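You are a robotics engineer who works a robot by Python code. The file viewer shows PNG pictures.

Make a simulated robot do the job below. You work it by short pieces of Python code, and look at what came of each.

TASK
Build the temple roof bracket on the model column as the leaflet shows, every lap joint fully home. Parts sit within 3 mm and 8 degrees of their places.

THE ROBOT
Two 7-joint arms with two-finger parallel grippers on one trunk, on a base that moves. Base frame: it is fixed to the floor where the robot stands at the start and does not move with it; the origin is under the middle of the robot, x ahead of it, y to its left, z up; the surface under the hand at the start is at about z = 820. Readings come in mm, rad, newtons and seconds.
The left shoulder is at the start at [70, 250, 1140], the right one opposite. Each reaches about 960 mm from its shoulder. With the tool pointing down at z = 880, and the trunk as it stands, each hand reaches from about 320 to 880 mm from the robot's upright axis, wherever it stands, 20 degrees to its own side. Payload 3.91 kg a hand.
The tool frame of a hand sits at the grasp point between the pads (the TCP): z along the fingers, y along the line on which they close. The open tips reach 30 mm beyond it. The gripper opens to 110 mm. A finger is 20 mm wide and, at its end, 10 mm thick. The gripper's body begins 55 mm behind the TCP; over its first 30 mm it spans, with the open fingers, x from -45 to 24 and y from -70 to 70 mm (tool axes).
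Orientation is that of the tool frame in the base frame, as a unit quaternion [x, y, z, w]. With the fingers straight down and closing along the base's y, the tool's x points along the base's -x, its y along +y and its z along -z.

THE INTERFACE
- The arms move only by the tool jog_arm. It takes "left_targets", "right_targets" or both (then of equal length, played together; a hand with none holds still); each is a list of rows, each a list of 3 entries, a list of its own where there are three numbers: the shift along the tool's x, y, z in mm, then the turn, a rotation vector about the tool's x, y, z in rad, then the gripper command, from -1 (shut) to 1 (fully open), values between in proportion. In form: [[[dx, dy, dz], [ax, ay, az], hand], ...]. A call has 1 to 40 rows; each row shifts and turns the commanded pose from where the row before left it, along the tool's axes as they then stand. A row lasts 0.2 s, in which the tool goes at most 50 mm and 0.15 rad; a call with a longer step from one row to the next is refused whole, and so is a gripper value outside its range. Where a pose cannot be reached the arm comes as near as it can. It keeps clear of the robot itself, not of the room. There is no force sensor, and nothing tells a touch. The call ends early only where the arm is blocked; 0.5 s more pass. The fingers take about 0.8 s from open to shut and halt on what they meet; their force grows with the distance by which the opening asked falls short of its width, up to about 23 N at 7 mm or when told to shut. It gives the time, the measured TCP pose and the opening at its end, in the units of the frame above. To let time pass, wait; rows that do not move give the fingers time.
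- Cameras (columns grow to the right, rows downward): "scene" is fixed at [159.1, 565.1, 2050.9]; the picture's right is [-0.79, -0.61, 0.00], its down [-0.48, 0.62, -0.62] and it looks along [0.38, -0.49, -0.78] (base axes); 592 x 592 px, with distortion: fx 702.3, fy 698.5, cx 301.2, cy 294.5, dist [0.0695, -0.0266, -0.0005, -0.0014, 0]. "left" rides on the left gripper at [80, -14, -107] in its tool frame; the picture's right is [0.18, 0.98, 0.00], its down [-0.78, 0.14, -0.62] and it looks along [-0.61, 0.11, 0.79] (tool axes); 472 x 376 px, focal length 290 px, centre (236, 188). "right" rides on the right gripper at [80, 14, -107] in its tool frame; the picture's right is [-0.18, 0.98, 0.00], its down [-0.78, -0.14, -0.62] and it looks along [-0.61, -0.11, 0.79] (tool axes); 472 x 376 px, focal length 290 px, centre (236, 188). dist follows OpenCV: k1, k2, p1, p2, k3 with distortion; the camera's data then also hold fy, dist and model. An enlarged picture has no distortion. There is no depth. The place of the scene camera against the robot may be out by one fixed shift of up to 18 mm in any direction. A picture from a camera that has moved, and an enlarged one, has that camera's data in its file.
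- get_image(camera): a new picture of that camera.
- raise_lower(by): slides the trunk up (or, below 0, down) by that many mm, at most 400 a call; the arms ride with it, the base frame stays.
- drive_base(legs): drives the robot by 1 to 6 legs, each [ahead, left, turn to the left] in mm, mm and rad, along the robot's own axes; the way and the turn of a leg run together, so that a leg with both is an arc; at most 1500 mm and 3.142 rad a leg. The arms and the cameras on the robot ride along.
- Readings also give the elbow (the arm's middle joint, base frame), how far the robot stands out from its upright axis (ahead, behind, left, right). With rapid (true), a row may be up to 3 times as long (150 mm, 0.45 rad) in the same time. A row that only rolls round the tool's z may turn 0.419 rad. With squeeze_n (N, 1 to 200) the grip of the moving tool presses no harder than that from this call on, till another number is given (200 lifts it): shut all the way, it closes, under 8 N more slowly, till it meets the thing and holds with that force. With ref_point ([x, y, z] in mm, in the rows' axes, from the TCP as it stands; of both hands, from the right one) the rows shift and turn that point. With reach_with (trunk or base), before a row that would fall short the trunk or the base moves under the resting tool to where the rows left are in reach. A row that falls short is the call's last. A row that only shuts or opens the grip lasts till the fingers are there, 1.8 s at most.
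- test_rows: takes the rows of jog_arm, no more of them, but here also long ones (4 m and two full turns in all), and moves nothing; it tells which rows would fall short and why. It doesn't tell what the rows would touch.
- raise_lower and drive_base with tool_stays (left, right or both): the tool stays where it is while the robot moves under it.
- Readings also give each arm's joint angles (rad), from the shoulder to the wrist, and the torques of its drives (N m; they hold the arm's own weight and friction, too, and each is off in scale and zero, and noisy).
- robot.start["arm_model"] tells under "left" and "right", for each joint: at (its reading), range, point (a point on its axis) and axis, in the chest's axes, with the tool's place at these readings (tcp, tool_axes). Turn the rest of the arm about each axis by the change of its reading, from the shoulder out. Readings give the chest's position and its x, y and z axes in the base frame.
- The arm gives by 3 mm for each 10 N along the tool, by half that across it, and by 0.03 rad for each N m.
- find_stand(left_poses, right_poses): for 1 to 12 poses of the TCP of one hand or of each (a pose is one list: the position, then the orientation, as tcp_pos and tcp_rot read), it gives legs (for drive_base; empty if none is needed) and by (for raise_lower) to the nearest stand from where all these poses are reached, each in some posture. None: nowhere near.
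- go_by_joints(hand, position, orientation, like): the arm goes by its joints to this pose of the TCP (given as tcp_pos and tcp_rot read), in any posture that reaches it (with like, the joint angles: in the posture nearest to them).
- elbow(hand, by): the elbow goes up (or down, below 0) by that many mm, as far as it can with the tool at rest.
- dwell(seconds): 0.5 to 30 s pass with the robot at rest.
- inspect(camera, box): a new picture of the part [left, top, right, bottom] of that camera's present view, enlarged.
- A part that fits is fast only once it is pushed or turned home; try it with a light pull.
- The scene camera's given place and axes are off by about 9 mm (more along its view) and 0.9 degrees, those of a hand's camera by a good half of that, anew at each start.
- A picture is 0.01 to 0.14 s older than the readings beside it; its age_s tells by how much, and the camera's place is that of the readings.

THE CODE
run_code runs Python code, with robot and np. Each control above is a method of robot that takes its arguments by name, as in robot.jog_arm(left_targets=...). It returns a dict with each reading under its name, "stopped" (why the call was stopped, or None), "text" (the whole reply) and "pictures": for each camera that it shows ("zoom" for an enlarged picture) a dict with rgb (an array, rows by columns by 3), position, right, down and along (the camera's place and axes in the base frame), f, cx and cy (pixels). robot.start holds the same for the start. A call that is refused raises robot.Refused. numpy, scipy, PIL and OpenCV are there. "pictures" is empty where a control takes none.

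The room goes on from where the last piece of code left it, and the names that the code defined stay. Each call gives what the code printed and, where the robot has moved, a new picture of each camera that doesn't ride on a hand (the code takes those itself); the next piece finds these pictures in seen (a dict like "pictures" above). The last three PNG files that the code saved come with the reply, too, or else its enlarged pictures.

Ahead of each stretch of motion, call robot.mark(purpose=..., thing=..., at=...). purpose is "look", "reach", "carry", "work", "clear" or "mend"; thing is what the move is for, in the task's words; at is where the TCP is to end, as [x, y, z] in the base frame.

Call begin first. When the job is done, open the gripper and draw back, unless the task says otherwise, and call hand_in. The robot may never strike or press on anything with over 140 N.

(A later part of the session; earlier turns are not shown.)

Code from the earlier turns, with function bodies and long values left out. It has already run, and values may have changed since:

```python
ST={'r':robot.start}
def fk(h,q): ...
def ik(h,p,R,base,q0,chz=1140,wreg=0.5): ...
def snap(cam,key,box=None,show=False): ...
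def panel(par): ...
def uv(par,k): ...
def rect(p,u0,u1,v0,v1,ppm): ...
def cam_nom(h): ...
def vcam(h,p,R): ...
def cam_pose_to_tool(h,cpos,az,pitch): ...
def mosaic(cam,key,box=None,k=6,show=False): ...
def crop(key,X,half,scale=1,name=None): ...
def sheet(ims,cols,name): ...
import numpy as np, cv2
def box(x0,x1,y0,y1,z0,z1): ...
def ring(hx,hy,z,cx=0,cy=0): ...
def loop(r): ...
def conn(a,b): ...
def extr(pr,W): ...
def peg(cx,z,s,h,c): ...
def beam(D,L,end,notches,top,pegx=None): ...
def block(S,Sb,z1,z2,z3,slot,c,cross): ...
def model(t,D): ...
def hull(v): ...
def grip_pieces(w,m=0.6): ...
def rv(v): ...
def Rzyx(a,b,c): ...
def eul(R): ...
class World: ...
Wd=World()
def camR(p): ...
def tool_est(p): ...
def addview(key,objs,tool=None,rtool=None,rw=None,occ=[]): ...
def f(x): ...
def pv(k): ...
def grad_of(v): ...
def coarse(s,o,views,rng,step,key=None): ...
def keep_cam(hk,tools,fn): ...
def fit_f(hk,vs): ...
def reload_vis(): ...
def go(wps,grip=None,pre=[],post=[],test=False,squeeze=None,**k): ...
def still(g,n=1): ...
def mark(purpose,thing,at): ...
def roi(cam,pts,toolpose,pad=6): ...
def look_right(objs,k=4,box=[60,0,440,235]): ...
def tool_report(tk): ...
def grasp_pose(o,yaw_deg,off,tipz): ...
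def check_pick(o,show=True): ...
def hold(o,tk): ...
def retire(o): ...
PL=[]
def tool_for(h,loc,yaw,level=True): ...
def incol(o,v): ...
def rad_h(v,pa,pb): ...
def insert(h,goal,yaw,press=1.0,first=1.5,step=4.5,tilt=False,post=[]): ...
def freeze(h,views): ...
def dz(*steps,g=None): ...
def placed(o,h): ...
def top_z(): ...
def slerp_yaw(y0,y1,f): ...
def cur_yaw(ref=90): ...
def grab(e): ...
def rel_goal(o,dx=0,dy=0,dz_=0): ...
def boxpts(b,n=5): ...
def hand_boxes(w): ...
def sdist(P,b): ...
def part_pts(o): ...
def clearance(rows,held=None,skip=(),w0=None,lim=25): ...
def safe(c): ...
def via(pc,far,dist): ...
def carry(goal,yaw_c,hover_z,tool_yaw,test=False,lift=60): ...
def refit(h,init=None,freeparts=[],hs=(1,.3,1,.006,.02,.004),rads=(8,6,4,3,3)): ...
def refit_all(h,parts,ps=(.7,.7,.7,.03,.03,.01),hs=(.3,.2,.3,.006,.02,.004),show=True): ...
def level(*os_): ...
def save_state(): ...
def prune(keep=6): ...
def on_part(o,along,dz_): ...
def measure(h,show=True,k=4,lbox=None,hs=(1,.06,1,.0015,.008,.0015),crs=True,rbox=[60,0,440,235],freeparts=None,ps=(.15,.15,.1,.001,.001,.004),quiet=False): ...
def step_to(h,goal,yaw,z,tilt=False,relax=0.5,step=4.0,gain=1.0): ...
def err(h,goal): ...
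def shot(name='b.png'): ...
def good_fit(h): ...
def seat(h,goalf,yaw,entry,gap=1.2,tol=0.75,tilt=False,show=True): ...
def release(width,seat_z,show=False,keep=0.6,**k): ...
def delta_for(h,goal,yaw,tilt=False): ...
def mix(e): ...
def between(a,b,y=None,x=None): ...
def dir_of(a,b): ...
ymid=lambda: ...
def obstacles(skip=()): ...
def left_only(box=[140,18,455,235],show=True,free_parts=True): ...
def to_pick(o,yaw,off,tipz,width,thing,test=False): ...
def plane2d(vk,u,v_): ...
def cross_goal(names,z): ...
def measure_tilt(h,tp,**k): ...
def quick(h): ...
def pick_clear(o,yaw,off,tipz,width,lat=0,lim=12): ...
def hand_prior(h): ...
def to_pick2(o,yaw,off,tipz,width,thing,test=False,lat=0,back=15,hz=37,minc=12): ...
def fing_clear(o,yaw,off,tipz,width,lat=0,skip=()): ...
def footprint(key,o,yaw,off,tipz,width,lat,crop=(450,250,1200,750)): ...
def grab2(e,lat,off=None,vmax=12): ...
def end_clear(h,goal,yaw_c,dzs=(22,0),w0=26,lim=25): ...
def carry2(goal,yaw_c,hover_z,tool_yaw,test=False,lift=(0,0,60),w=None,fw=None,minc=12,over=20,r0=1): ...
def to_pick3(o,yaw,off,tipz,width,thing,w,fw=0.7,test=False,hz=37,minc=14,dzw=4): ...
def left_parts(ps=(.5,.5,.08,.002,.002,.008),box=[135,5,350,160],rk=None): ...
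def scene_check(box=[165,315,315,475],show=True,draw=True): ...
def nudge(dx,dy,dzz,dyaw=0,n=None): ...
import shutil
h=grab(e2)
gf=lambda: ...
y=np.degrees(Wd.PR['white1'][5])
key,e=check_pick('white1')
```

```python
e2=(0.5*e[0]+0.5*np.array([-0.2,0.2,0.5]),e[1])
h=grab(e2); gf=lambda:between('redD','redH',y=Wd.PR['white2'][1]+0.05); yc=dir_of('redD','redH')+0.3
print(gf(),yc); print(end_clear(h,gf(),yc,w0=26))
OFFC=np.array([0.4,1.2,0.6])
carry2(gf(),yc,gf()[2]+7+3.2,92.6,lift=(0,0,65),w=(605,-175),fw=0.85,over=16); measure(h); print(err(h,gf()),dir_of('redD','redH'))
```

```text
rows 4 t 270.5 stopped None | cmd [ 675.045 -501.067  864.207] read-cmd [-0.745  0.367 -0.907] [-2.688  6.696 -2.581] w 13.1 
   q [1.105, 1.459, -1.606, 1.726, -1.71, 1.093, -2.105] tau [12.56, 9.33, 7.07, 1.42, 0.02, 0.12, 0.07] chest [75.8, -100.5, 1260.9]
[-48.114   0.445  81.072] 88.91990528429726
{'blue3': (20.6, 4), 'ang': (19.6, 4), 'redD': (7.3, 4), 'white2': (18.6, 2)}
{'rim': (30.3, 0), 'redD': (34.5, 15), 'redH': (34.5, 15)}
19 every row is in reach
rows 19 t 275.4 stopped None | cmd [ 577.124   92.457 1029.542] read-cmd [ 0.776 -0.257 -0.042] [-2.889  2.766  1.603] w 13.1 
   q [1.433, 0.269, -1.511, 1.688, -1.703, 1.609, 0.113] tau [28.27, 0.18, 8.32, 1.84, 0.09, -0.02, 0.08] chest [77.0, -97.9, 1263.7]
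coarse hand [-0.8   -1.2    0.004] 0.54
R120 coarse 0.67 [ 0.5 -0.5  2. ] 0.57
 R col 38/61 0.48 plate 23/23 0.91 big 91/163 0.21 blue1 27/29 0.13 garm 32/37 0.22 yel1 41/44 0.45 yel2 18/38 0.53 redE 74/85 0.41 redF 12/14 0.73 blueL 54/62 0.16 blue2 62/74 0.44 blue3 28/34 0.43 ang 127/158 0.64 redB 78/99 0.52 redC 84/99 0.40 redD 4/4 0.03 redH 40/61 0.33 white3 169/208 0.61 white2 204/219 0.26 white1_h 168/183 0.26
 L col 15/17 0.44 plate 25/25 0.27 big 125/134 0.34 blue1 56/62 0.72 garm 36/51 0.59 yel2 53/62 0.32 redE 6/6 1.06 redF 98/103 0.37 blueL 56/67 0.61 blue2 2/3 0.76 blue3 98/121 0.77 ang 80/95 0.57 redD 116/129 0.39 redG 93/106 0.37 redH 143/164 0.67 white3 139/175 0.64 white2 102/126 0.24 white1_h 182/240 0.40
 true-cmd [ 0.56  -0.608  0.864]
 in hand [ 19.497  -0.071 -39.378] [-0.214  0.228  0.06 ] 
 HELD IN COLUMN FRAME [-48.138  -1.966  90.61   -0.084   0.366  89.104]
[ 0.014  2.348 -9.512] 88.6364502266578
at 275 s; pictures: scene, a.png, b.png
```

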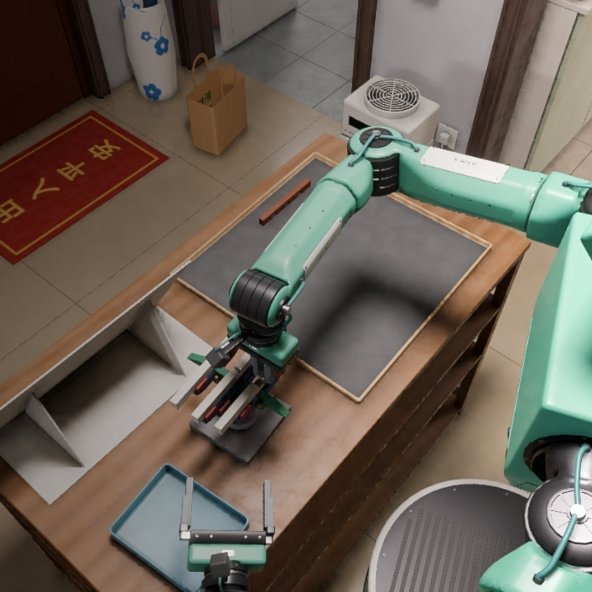

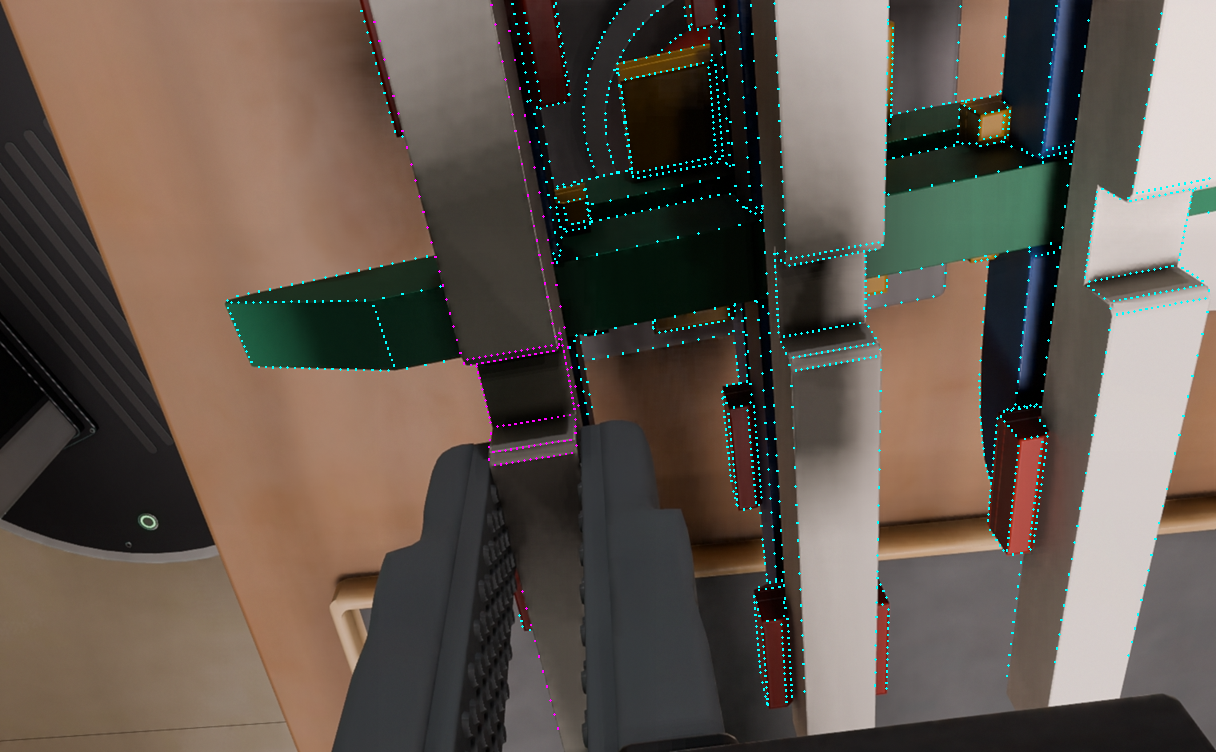

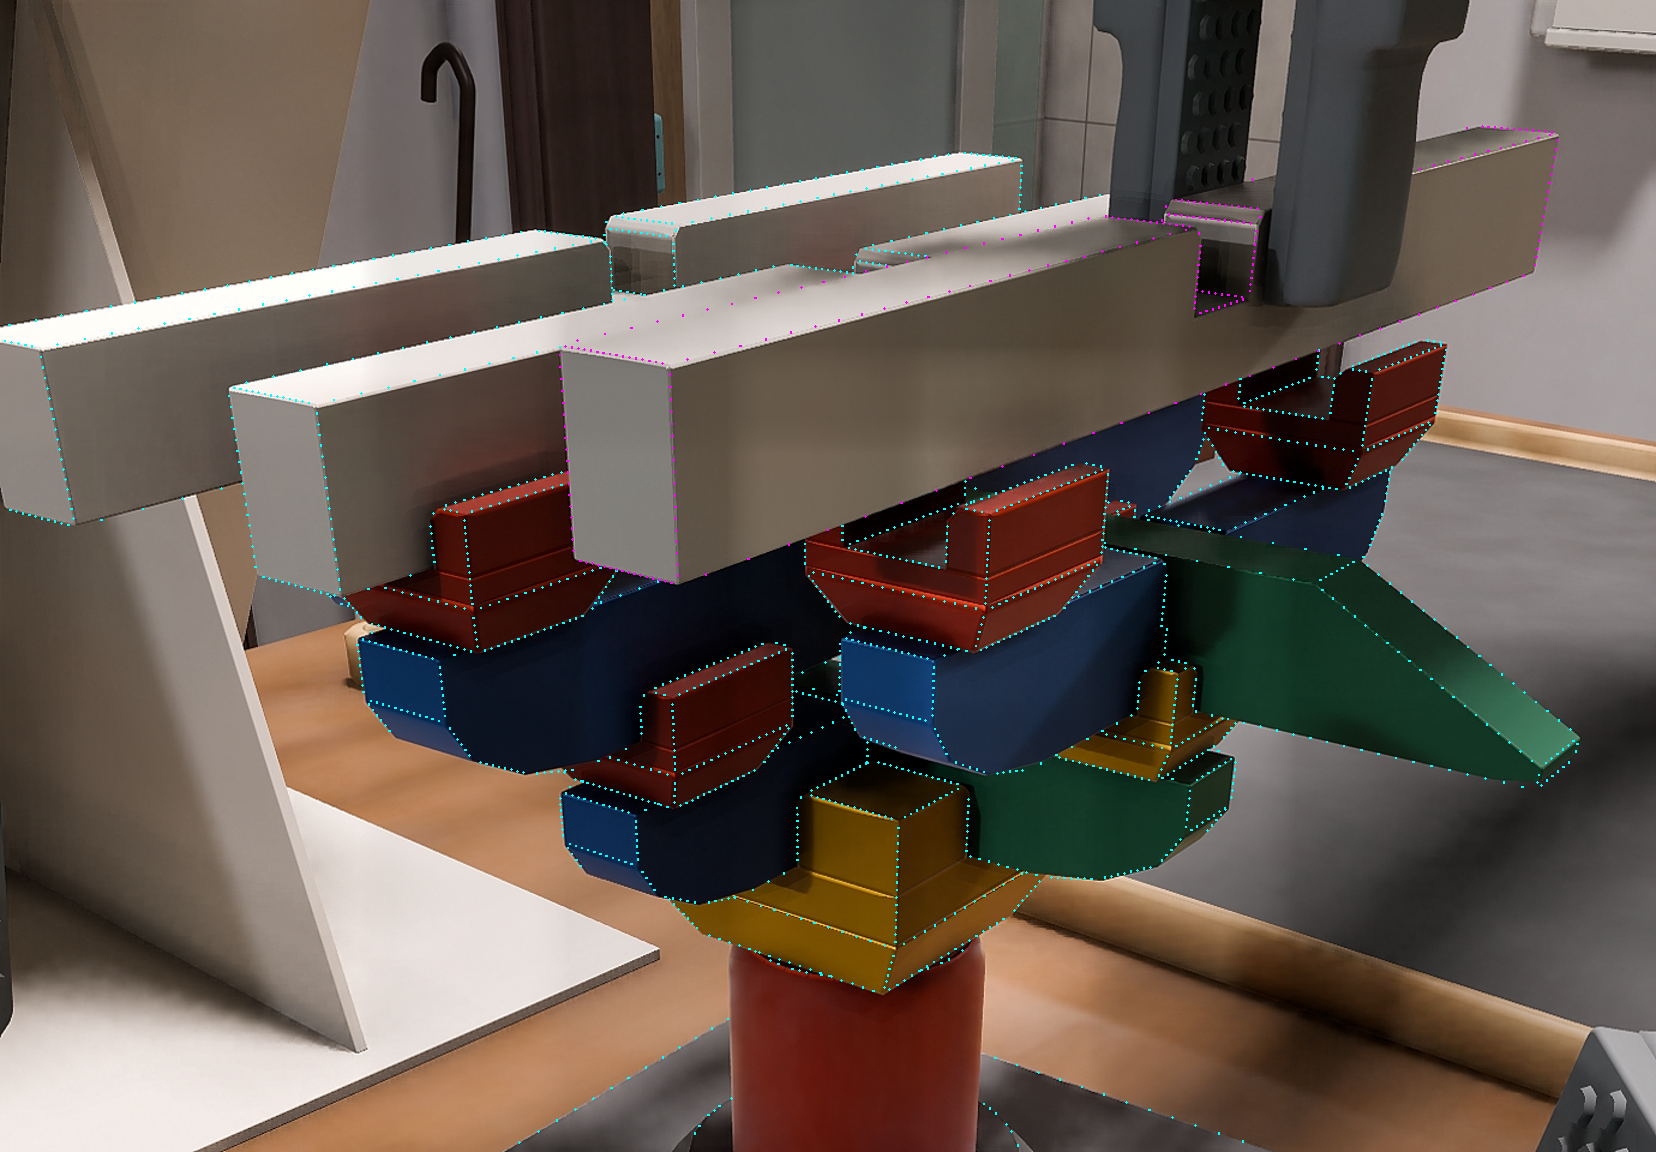

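```python
nudge(0.15,1.3,-2.8); quick(h)
```

```text
rows 2 t 276.1 stopped None | cmd [ 577.192   93.764 1026.742] read-cmd [ 0.908  0.336 -0.742] [-2.889  2.766  1.603] w 13.1 
   q [1.428, 0.265, -1.515, 1.681, -1.707, 1.604, 0.11] tau [28.86, -0.05, 8.25, 1.9, -0.02, -0.06, 0.15] chest [77.1, -97.9, 1263.6]
R121 coarse 0.66 [ 0.  -1.5  1. ] 0.56
 true-cmd [ 1.161 -0.529 -0.002]
 in hand [ 19.485  -0.068 -39.388] [-0.213  0.239  0.076] 
 HELD IN COLUMN FRAME [-47.409  -0.641  86.933  -0.036   0.383  89.095]
err [-0.672  1.011 -5.783] True
at 276 s; pictures: scene, b.png
```

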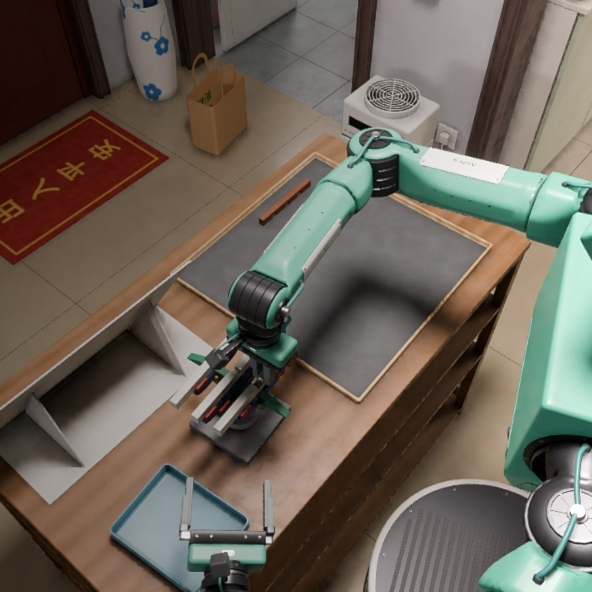

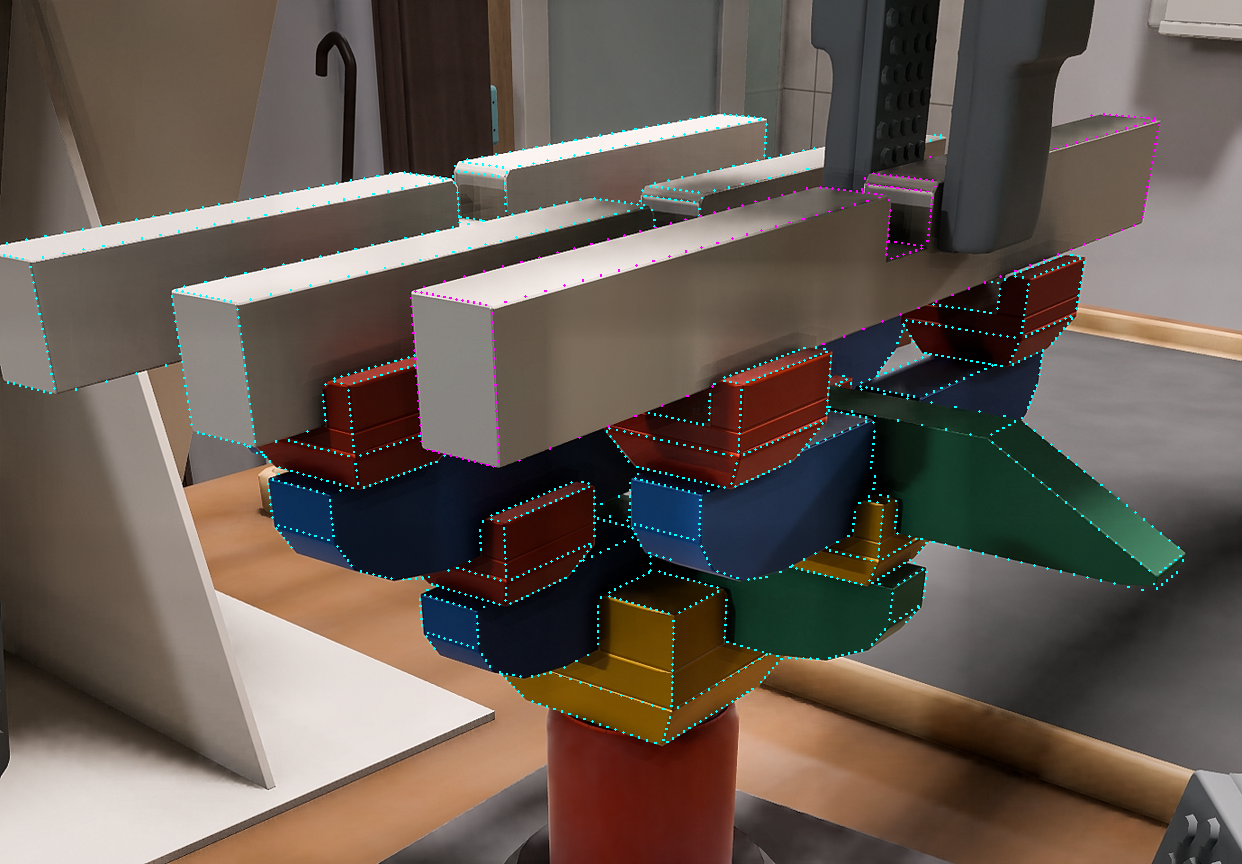

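```python
nudge(-0.45,0.7,-2.8); quick(h); print(dir_of('redD','redH'))
```

```text
rows 2 t 276.8 stopped None | cmd [ 576.699   94.434 1023.942] read-cmd [ 1.001  0.566 -0.542] [-2.889  2.766  1.603] w 13.1 
   q [1.426, 0.262, -1.517, 1.676, -1.71, 1.6, 0.11] tau [28.48, -0.46, 8.17, 1.79, -0.03, -0.08, 0.05] chest [77.1, -97.9, 1263.7]
R122 coarse 0.65 [-0.5  -1.25  1.5 ] 0.56
 true-cmd [1.42  0.272 0.355]
 in hand [ 19.511  -0.071 -39.343] [-0.208  0.232  0.06 ] 
 HELD IN COLUMN FRAME [-47.531   0.863  84.532  -0.047   0.382  89.06 ]
   redD [-48.809 -49.547  71.125  -0.004   0.002 -90.348] moved [0.388 0.128 0.013]
err [-0.377 -0.482 -3.387] True
88.92709193175283
at 277 s; pictures: scene, b.png
```

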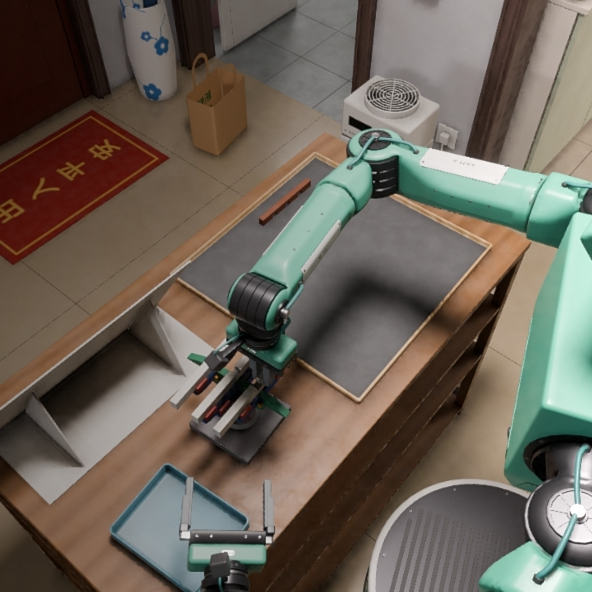

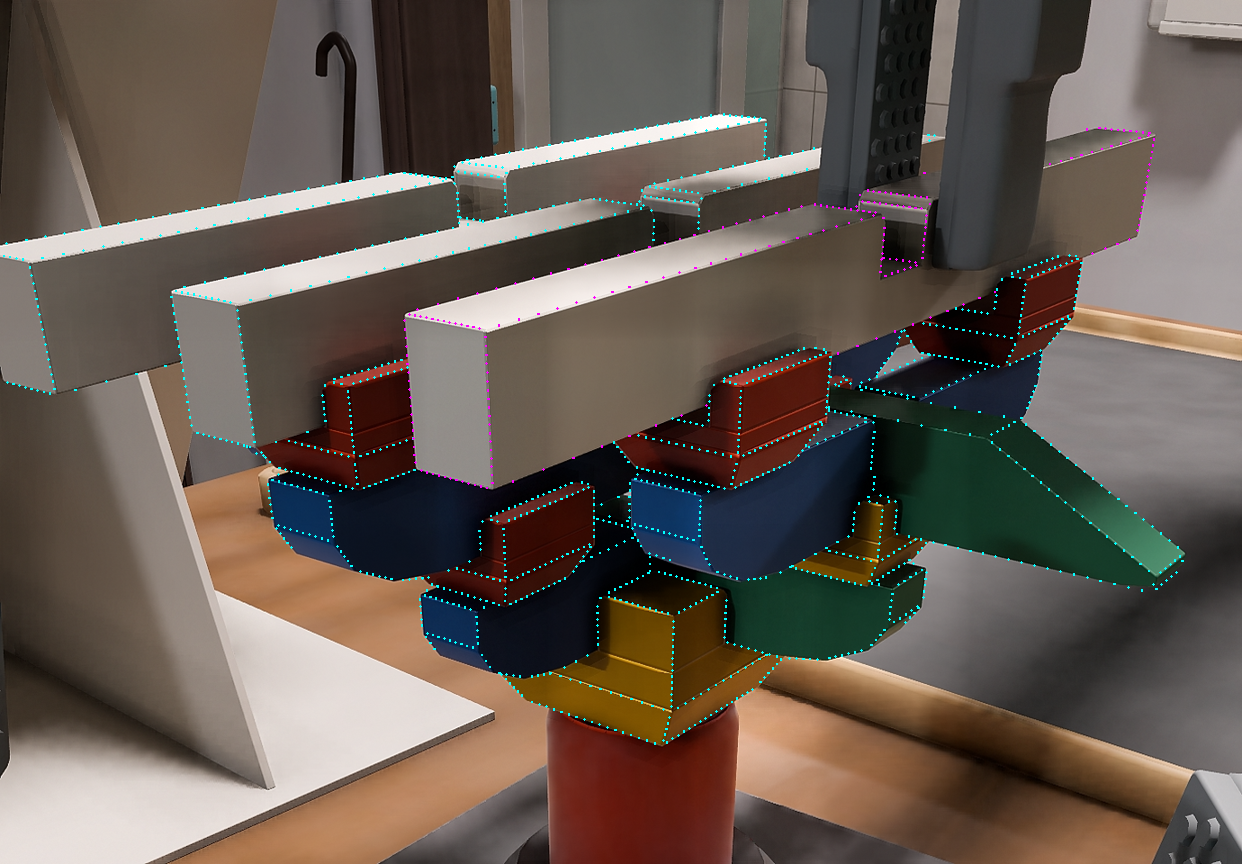

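```python
nudge(-0.3,-0.1,-2.2,dyaw=1.0); measure(h,crs=False,show=False,quiet=True,ps=(.35,.25,.1,.001,.001,.01)); print('err',err(h,gf()),good_fit(h),dir_of('redD','redH')); Wd.draw(ST['lk'],'b.png',scale=0.9,objs=PL+[h])
```

```text
rows 2 t 277.5 stopped None | cmd [ 576.746   94.333 1021.742] read-cmd [ 1.254  1.767 -0.042] [-4.283  1.284 -7.369] w 13.1 
   q [1.422, 0.262, -1.52, 1.676, -1.712, 1.599, 0.099] tau [28.56, -0.4, 8.36, 1.54, 0.01, -0.08, 0.09] chest [77.0, -97.9, 1263.6]
R123 coarse 0.65 [-0.25 -1.5   1.5 ] 0.55
 true-cmd [ 1.133 -0.316  0.745]
 in hand [ 19.55   -0.096 -39.315] [-0.203  0.204  0.062] 
 HELD IN COLUMN FRAME [-47.971   0.157  82.714  -0.012   0.463  89.539]
   redF [ 0.131 47.562 40.92  -0.007 -0.002 89.618] moved [ 0.069 -0.06  -0.025]
   redH [-47.434  46.581  71.158  -0.002   0.012 -90.612] moved [-0.426 -0.008 -0.006]
err [-0.074  0.304 -1.572] True 89.27234065213106
at 278 s; pictures: scene, b.png
```

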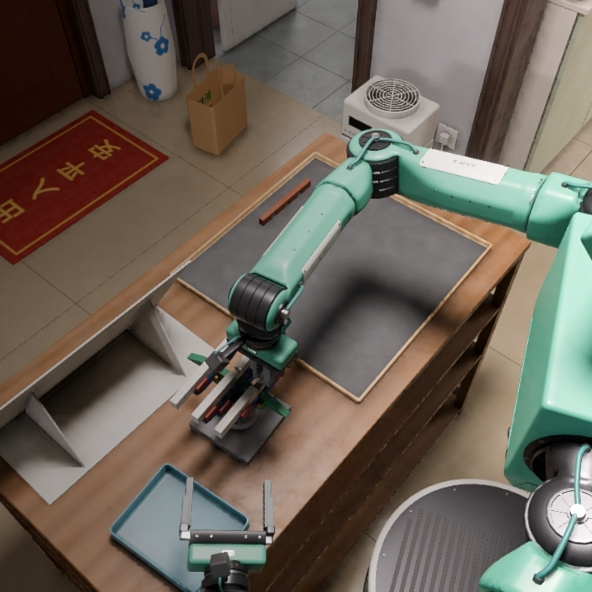

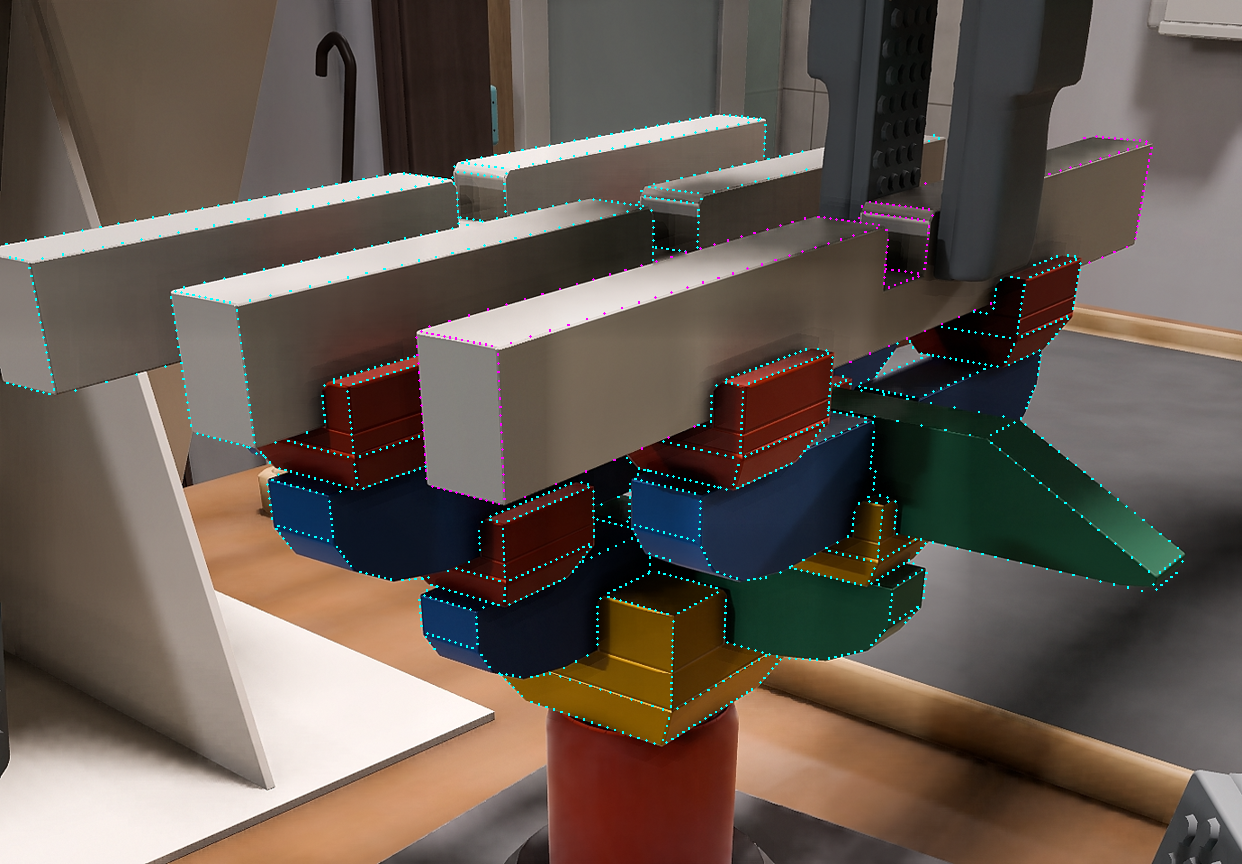

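```python
nudge(0.0,0.2,-0.9,n=1); quick(h); print([Wd.PR[o][:2] for o in ('white3','white2')])
```

```text
rows 1 t 277.8 stopped None | cmd [ 576.734   94.533 1020.842] read-cmd [1.266 1.567 0.858] [-4.283  1.284 -7.369] w 13.1 
   q [1.422, 0.262, -1.52, 1.676, -1.712, 1.599, 0.099] tau [28.78, -0.22, 8.47, 1.89, 0.01, 0.01, 0.15] chest [77.1, -97.9, 1263.7]
R124 coarse 0.65 [ 0.25 -1.5   1.  ] 0.56
 true-cmd [ 1.609 -0.457  1.081]
 in hand [ 19.54   -0.073 -39.279] [-0.209  0.226  0.06 ] 
 HELD IN COLUMN FRAME [-47.512   0.186  82.19   -0.038   0.471  89.529]
   blue3 [-48.284  -1.089  51.119  -0.01    0.039  89.326] moved [-0.094  0.12   0.032]
   redD [-48.374 -49.463  71.19   -0.01    0.002 -90.338] moved [0.281 0.05  0.064]
err [-0.413  0.238 -1.015] True
[array([48.052,  0.354]), array([0.214, 0.373])]
at 278 s; pictures: scene, b.png
```

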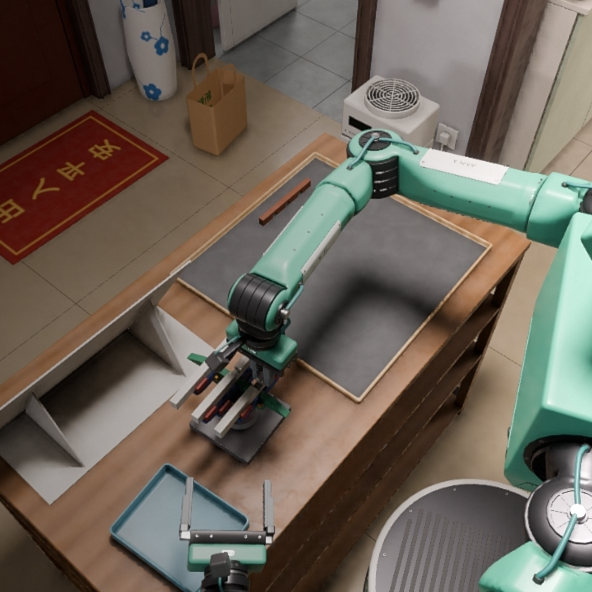

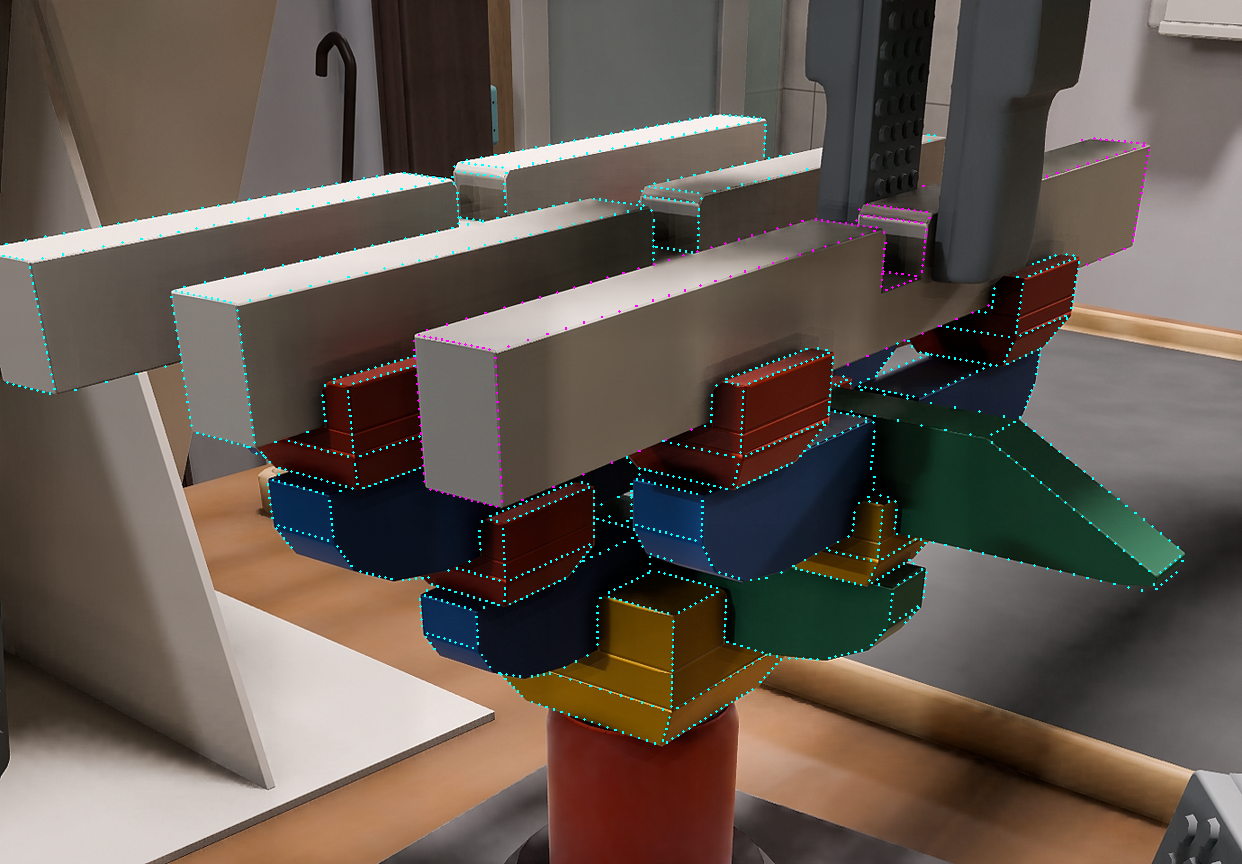

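```python
release(26,81.1); shot()
y=np.degrees(Wd.PR['brown'][5])+180; to_pick3('brown',y,24,8.5,26,'brown beam',(672,-110),fw=0.4,test=True,dzw=10)
```

```text
rows 1 t 278.5 stopped None | cmd [ 576.734   94.533 1020.842] read-cmd [0.866 1.767 0.658] [-7.196  4.024 -7.369] w 26.2 
   q [1.422, 0.262, -1.52, 1.676, -1.712, 1.6, 0.099] tau [29.04, 0.25, 8.26, 1.54, 0.11, 0.08, 0.12] chest [77.0, -97.9, 1263.7]
R125 coarse 0.67 [ 0.  -1.5  0. ] 0.53
 true-cmd [ 0.841 -0.241  0.424]
   big [ 0.211 -0.336  0.009  0.101 -0.086 89.635] moved [-0.039  0.046  0.041]
   blue1 [ 0.33  -0.145 20.92  -0.023  0.068 89.885] moved [0.02  0.01  0.087]
   garm [  -0.252   -0.471   21.152    0.043   -0.002 -179.855] moved [-0.007  0.004  0.064]
   yel1 [  47.765   -0.386   41.099   -0.023   -0.011 -179.734] moved [-0.022  0.025  0.062]
   yel2 [ -48.195   -0.787   41.115   -0.003    0.037 -179.419] moved [-0.024  0.04   0.002]
   redE [ -0.06  -48.238  40.811  -0.015  -0.022  89.989] moved [ 0.056 -0.084 -0.035]
   redF [ 0.159 47.532 40.952 -0.045  0.007 89.543] moved [ 0.051 -0.003  0.047]
   blueL [-0.167 -0.606 50.67   0.028  0.027 89.869] moved [0.023 0.023 0.055]
   blue2 [47.771 -0.607 50.7   -0.157  0.025 90.43 ] moved [ 0.087 -0.022 -0.023]
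   blue3 [-48.392  -0.853  51.117  -0.228   0.115  89.496] moved [-0.108  0.236 -0.001]
   ang [  -0.36    -0.856   50.904   -0.023   -0.065 -179.684] moved [ 0.104 -0.011 -0.164]
   redB [ 48.241 -48.736  70.827   0.048   0.006  90.388] moved [ 0.031  0.008 -0.01 ]
   redC [ -0.231 -82.877  70.739   0.017   0.003  89.611] moved [ 0.064 -0.054  0.01 ]
   redA [47.725 47.723 70.889  0.001  0.005 90.539] moved [-0.005  0.031 -0.01 ]
   redD [-48.35  -49.59   71.077   0.013   0.036 -90.268] moved [ 0.024 -0.127 -0.112]
   redG [ 0.53  81.197 70.758 -0.006  0.028 89.092] moved [ 0.09  -0.005  0.025]
   redH [-47.605  46.578  71.014   0.021   0.061 -90.623] moved [-0.13  -0.035 -0.146]
   white3 [48.215  0.353 80.825 -0.438  0.035 90.273] moved [ 0.163 -0.001  0.01 ]
   white2 [ 0.269  0.407 80.811 -0.057  0.041 89.697] moved [0.055 0.034 0.066]
   white1 [-47.932   0.276  80.931   0.007   0.062  89.536] moved [-0.42   0.091 -0.169]
{'blue3': (31.0, 0), 'ang': (30.8, 0), 'redD': (15.7, 0), 'white2': (19.4, 0), 'white1': (4.9, 0), 'brown': (17.2, 18)}
{}
19 every row is in reach
at 279 s; pictures: scene, b.png
```

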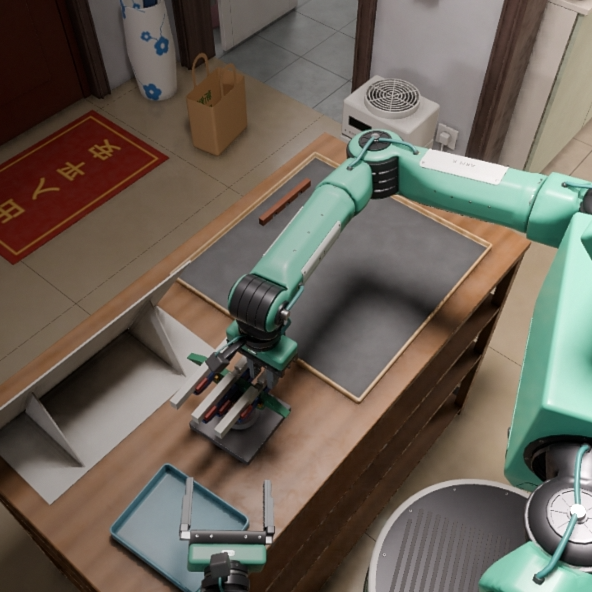

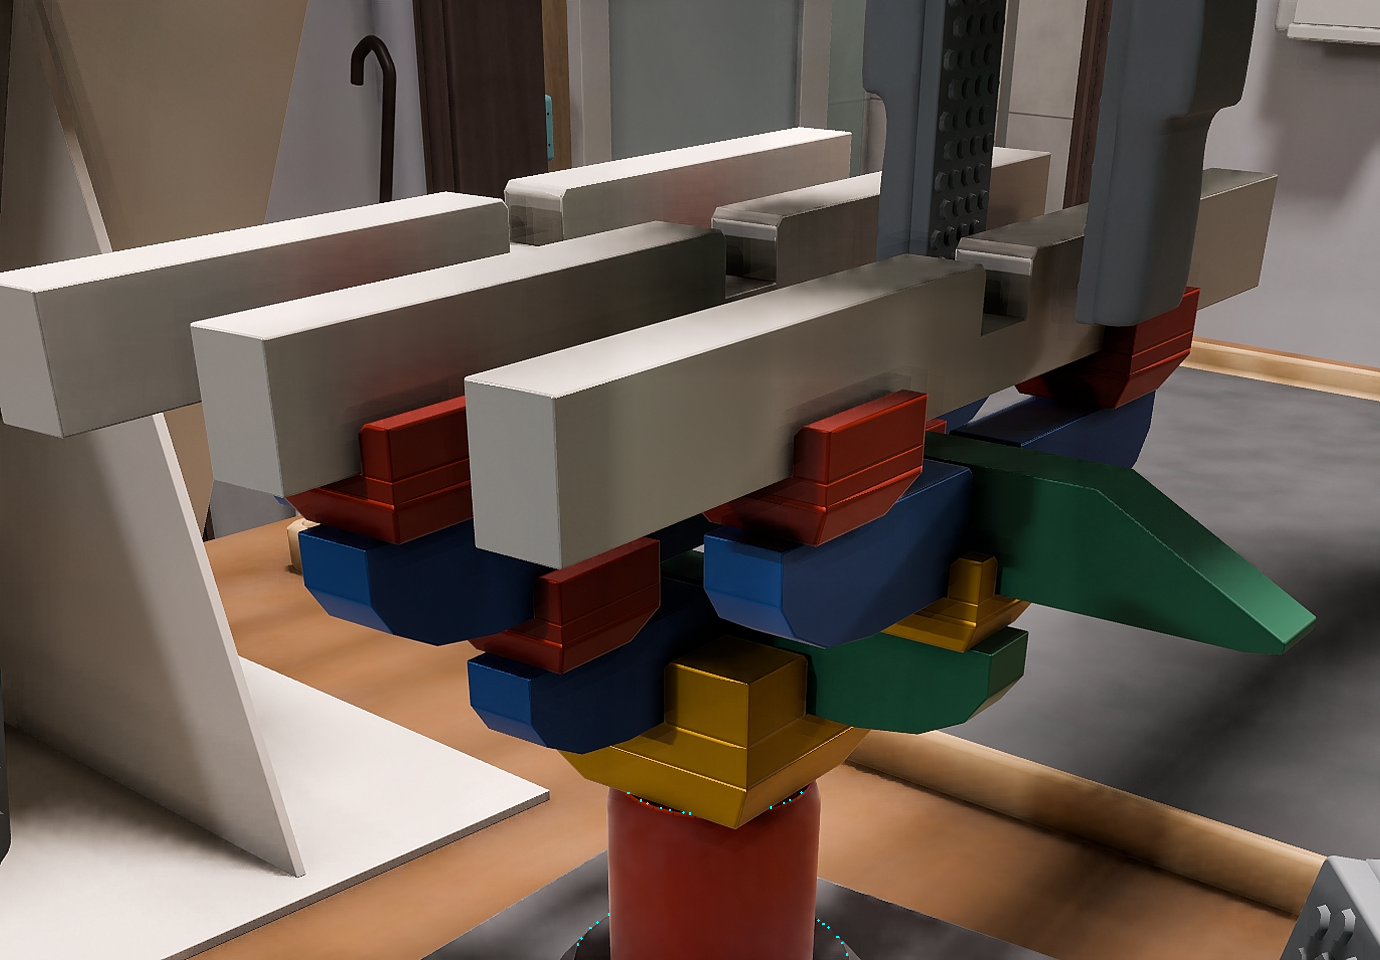

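```python
to_pick3('brown',y,24,8.5,26,'brown beam',(672,-110),fw=0.4,dzw=10); key,e=check_pick('brown'); shutil.copy('a.png','b.png')
sk=scene_check(box=[160,310,315,475])
```

```text
{'blue3': (31.0, 0), 'ang': (30.8, 0), 'redD': (15.7, 0), 'white2': (19.4, 0), 'white1': (4.9, 0), 'brown': (17.2, 18)}
{}
19 every row is in reach
rows 19 t 283.3 stopped None | cmd [ 921.219 -416.58   891.585] read-cmd [0.781 0.68  0.015] [-2.863 -2.794 -3.903] w 26.2 
   q [1.258, 0.813, -1.463, 0.773, -1.637, 1.33, -1.269] tau [28.96, 5.43, 5.14, 0.9, -0.05, 0.13, 0.15] chest [78.3, -99.5, 1259.5]
coarse (array([ 0.  , -1.25, -0.5 ]), np.float64(0.625010341182645))
R126 {'brown': (149, 186, 0.22)}
part shift [-0.012  0.02   0.     0.     0.    -0.001]
true [ 921.77  -415.655  892.622] true-cmd [0.552 0.925 1.036] [-4.146 -1.104 -3.885]  true-read [ 0.135 -0.227  0.558] [0.405 0.869 0.081]
S127 {'col': (39, 48, 0.94), 'plate': (50, 57, 0.99), 'big': (18, 23, 0.54), 'blue1': (31, 40, 0.73), 'garm': (13, 18, 0.62), 'yel1': (14, 16, 0.24), 'yel2': (15, 16, 0.46), 'redE': (48, 48, 0.57), 'redF': (52, 52, 0.51), 'blueL': (60, 68, 0.4), 'blue2': (53, 60, 0.42), 'blue3': (36, 55, 1.05), 'ang': (135, 150, 0.33), 'redB': (46, 48, 0.3), 'redC': (55, 58, 0.4), 'redA': (43, 52, 0.53), 'redD': (58, 58, 0.41), 'redG': (57, 63, 0.75), 'redH': (60, 63, 0.47), 'white3': (152, 173, 0.63), 'white2': (156, 175, 0.36), 'white1': (160, 175, 0.33)}
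scene shift [ 0.157  0.32   0.65   0.    -0.    -0.001]
S127 {'col': (31, 48, 0.32), 'plate': (55, 57, 0.42), 'big': (22, 24, 0.36), 'blue1': (31, 40, 0.48), 'garm': (15, 18, 0.36), 'yel1': (13, 15, 0.2), 'yel2': (13, 15, 0.37), 'redE': (48, 48, 0.41), 'redF': (52, 52, 0.51), 'blueL': (61, 68, 0.26), 'blue2': (54, 60, 0.44), 'blue3': (48, 54, 0.46), 'ang': (139, 150, 0.32), 'redB': (46, 48, 0.27), 'redC': (58, 58, 0.34), 'redA': (52, 52, 0.28), 'redD': (58, 58, 0.32), 'redG': (62, 63, 0.32), 'redH': (60, 63, 0.42), 'white3': (163, 173, 0.27), 'white2': (160, 175, 0.19), 'white1': (159, 175, 0.24)}
blue1 [ 0.349 -0.115 89.95 ] diff [0.018 0.03 ]
redE [ -0.131 -48.044  90.04 ] diff [-0.071  0.194]
redF [-0.066 47.779 89.69 ] diff [-0.224  0.247]
blueL [-0.239 -0.616 89.859] diff [-0.072 -0.01 ]
blue2 [47.725 -0.491 90.353] diff [-0.046  0.116]
blue3 [-48.307  -1.036  89.472] diff [ 0.086 -0.183]
ang [  -0.44    -0.802 -179.649] diff [-0.08   0.054]
redB [ 48.044 -48.48   90.537] diff [-0.197  0.256]
redC [ -0.412 -82.383  89.994] diff [-0.181  0.494]
redA [47.398 47.895 90.41 ] diff [-0.327  0.172]
redD [-48.525 -49.21  -90.238] diff [-0.175  0.38 ]
redG [ 0.061 81.61  89.562] diff [-0.469  0.414]
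redH [-47.825  46.612 -90.236] diff [-0.22   0.034]
white3 [47.847  0.338 90.393] diff [-0.368 -0.015]
white2 [ 0.021  0.634 89.796] diff [-0.248  0.227]
white1 [-48.185   0.512  89.565] diff [-0.253  0.236]
at 283 s; pictures: scene, b.png, a.png
```

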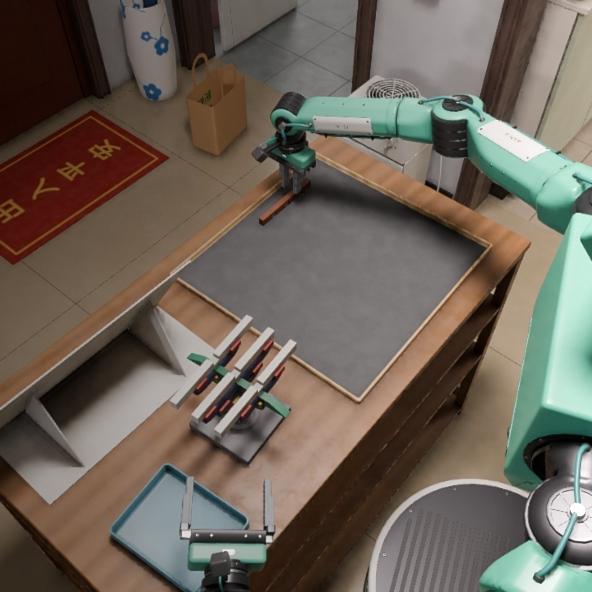

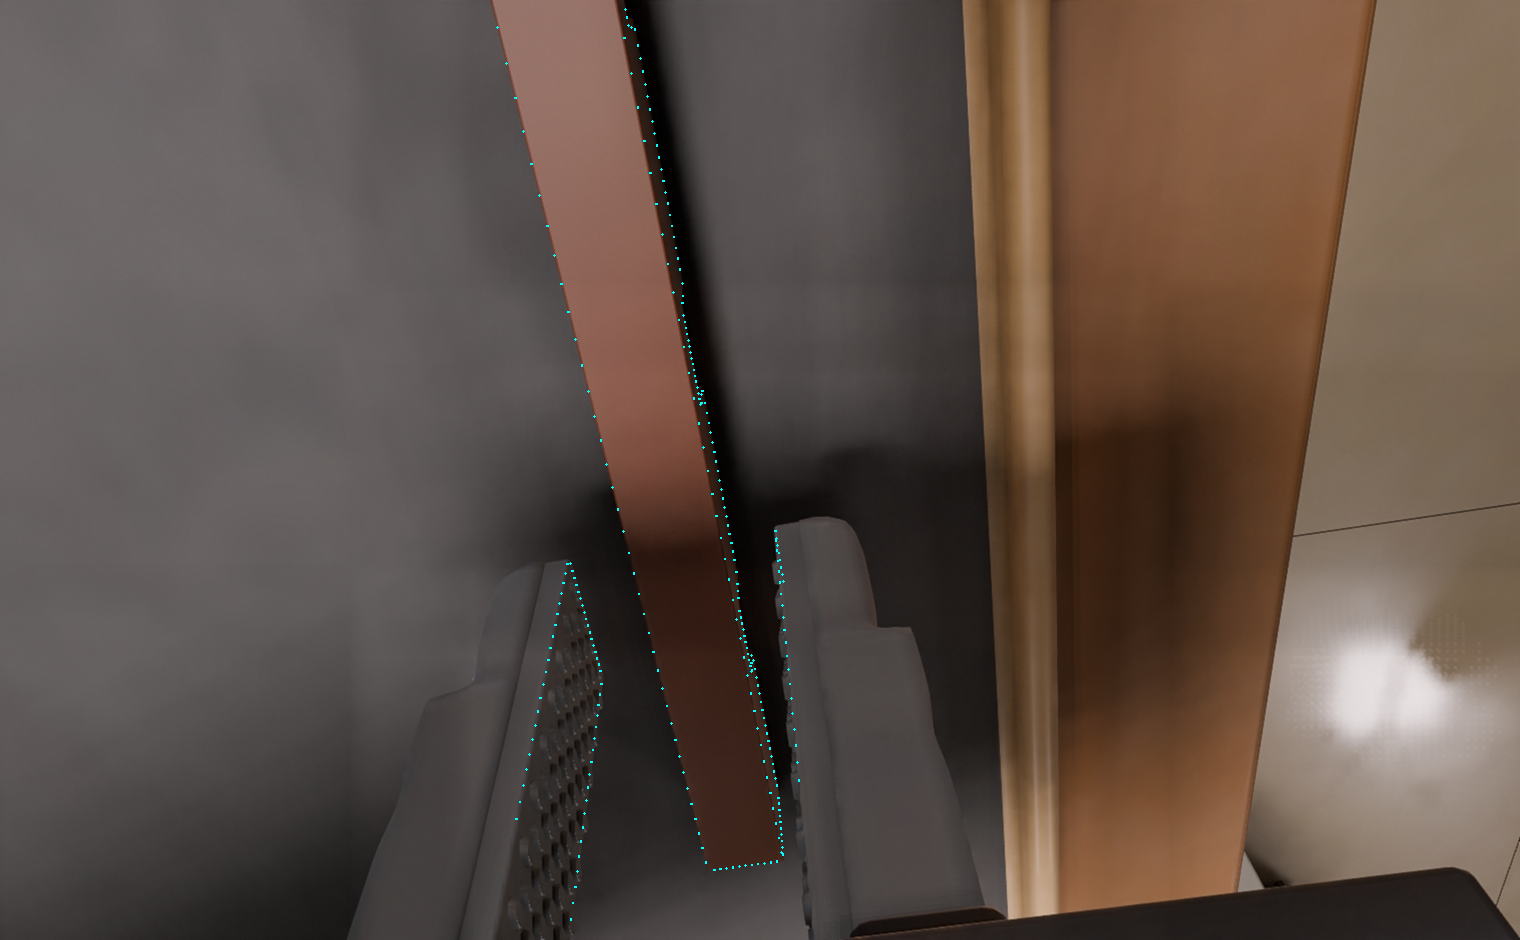

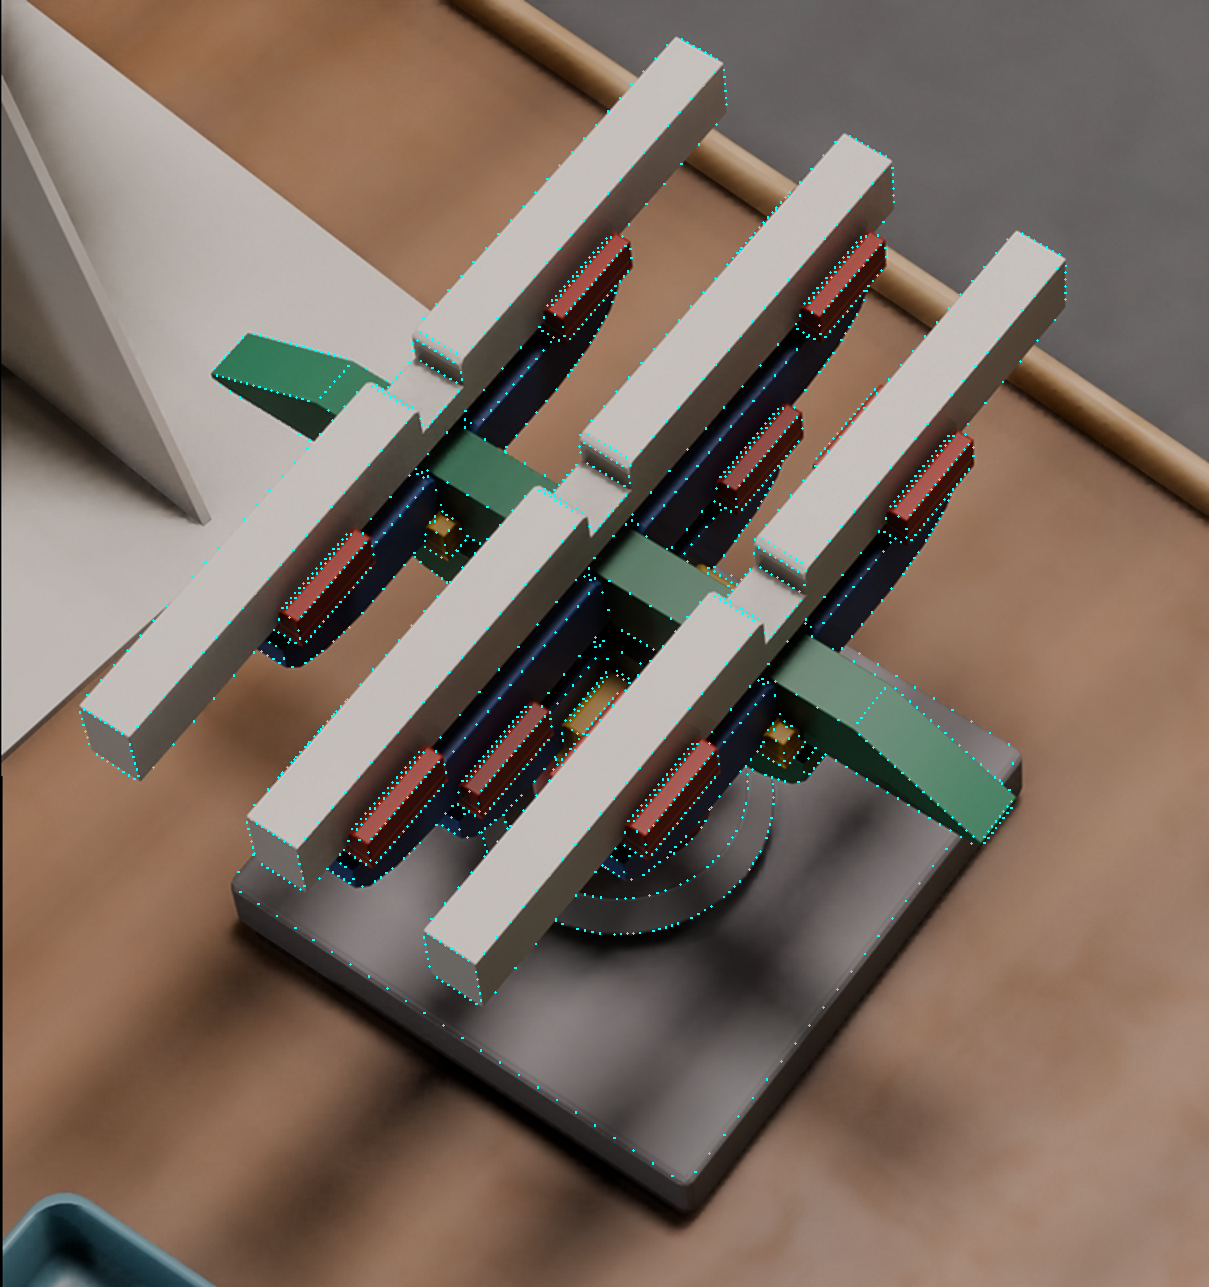

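```python
e2=(0.5*e[0]+0.5*np.array([0.0,0.5,1.0]),e[1])
h=grab(e2); WH=['white3','white2','white1']; gf=lambda:cross_goal(WH,80.87); yc=dir_of('white3','white1')%360
print(gf(),yc); print(end_clear(h,gf(),yc,w0=26))
OFFC=np.array([-0.3,0.8,1.0])
carry2(gf(),yc,gf()[2]+20+3.2,183.6,lift=(-3,0,65),w=(668,-135),fw=0.9,over=16,test=True)
```

```text
rows 4 t 284.8 stopped None | cmd [ 919.917 -416.671  863.667] read-cmd [ 0.983 -0.029  0.533] [-2.828  0.033 -5.266] w 13.2 
   q [1.218, 0.789, -1.461, 0.728, -1.632, 1.29, -1.288] tau [29.53, 5.81, 4.77, 0.58, 0.06, 0.01, 0.15] chest [78.3, -99.6, 1259.5]
[ 0.168  0.342 80.87 ] 180.04588765961728
{'blueL': (21.0, 4), 'blue2': (20.7, 4), 'ang': (20.1, 4), 'redB': (13.5, 4), 'redA': (11.5, 4), 'white3': (7.0, 4), 'white2': (6.8, 4)}
{'rim': (33.7, 0), 'white3': (30.1, 18), 'white2': (30.1, 18), 'white1': (30.0, 18)}
22 every row is in reach
at 285 s; pictures: scene
```

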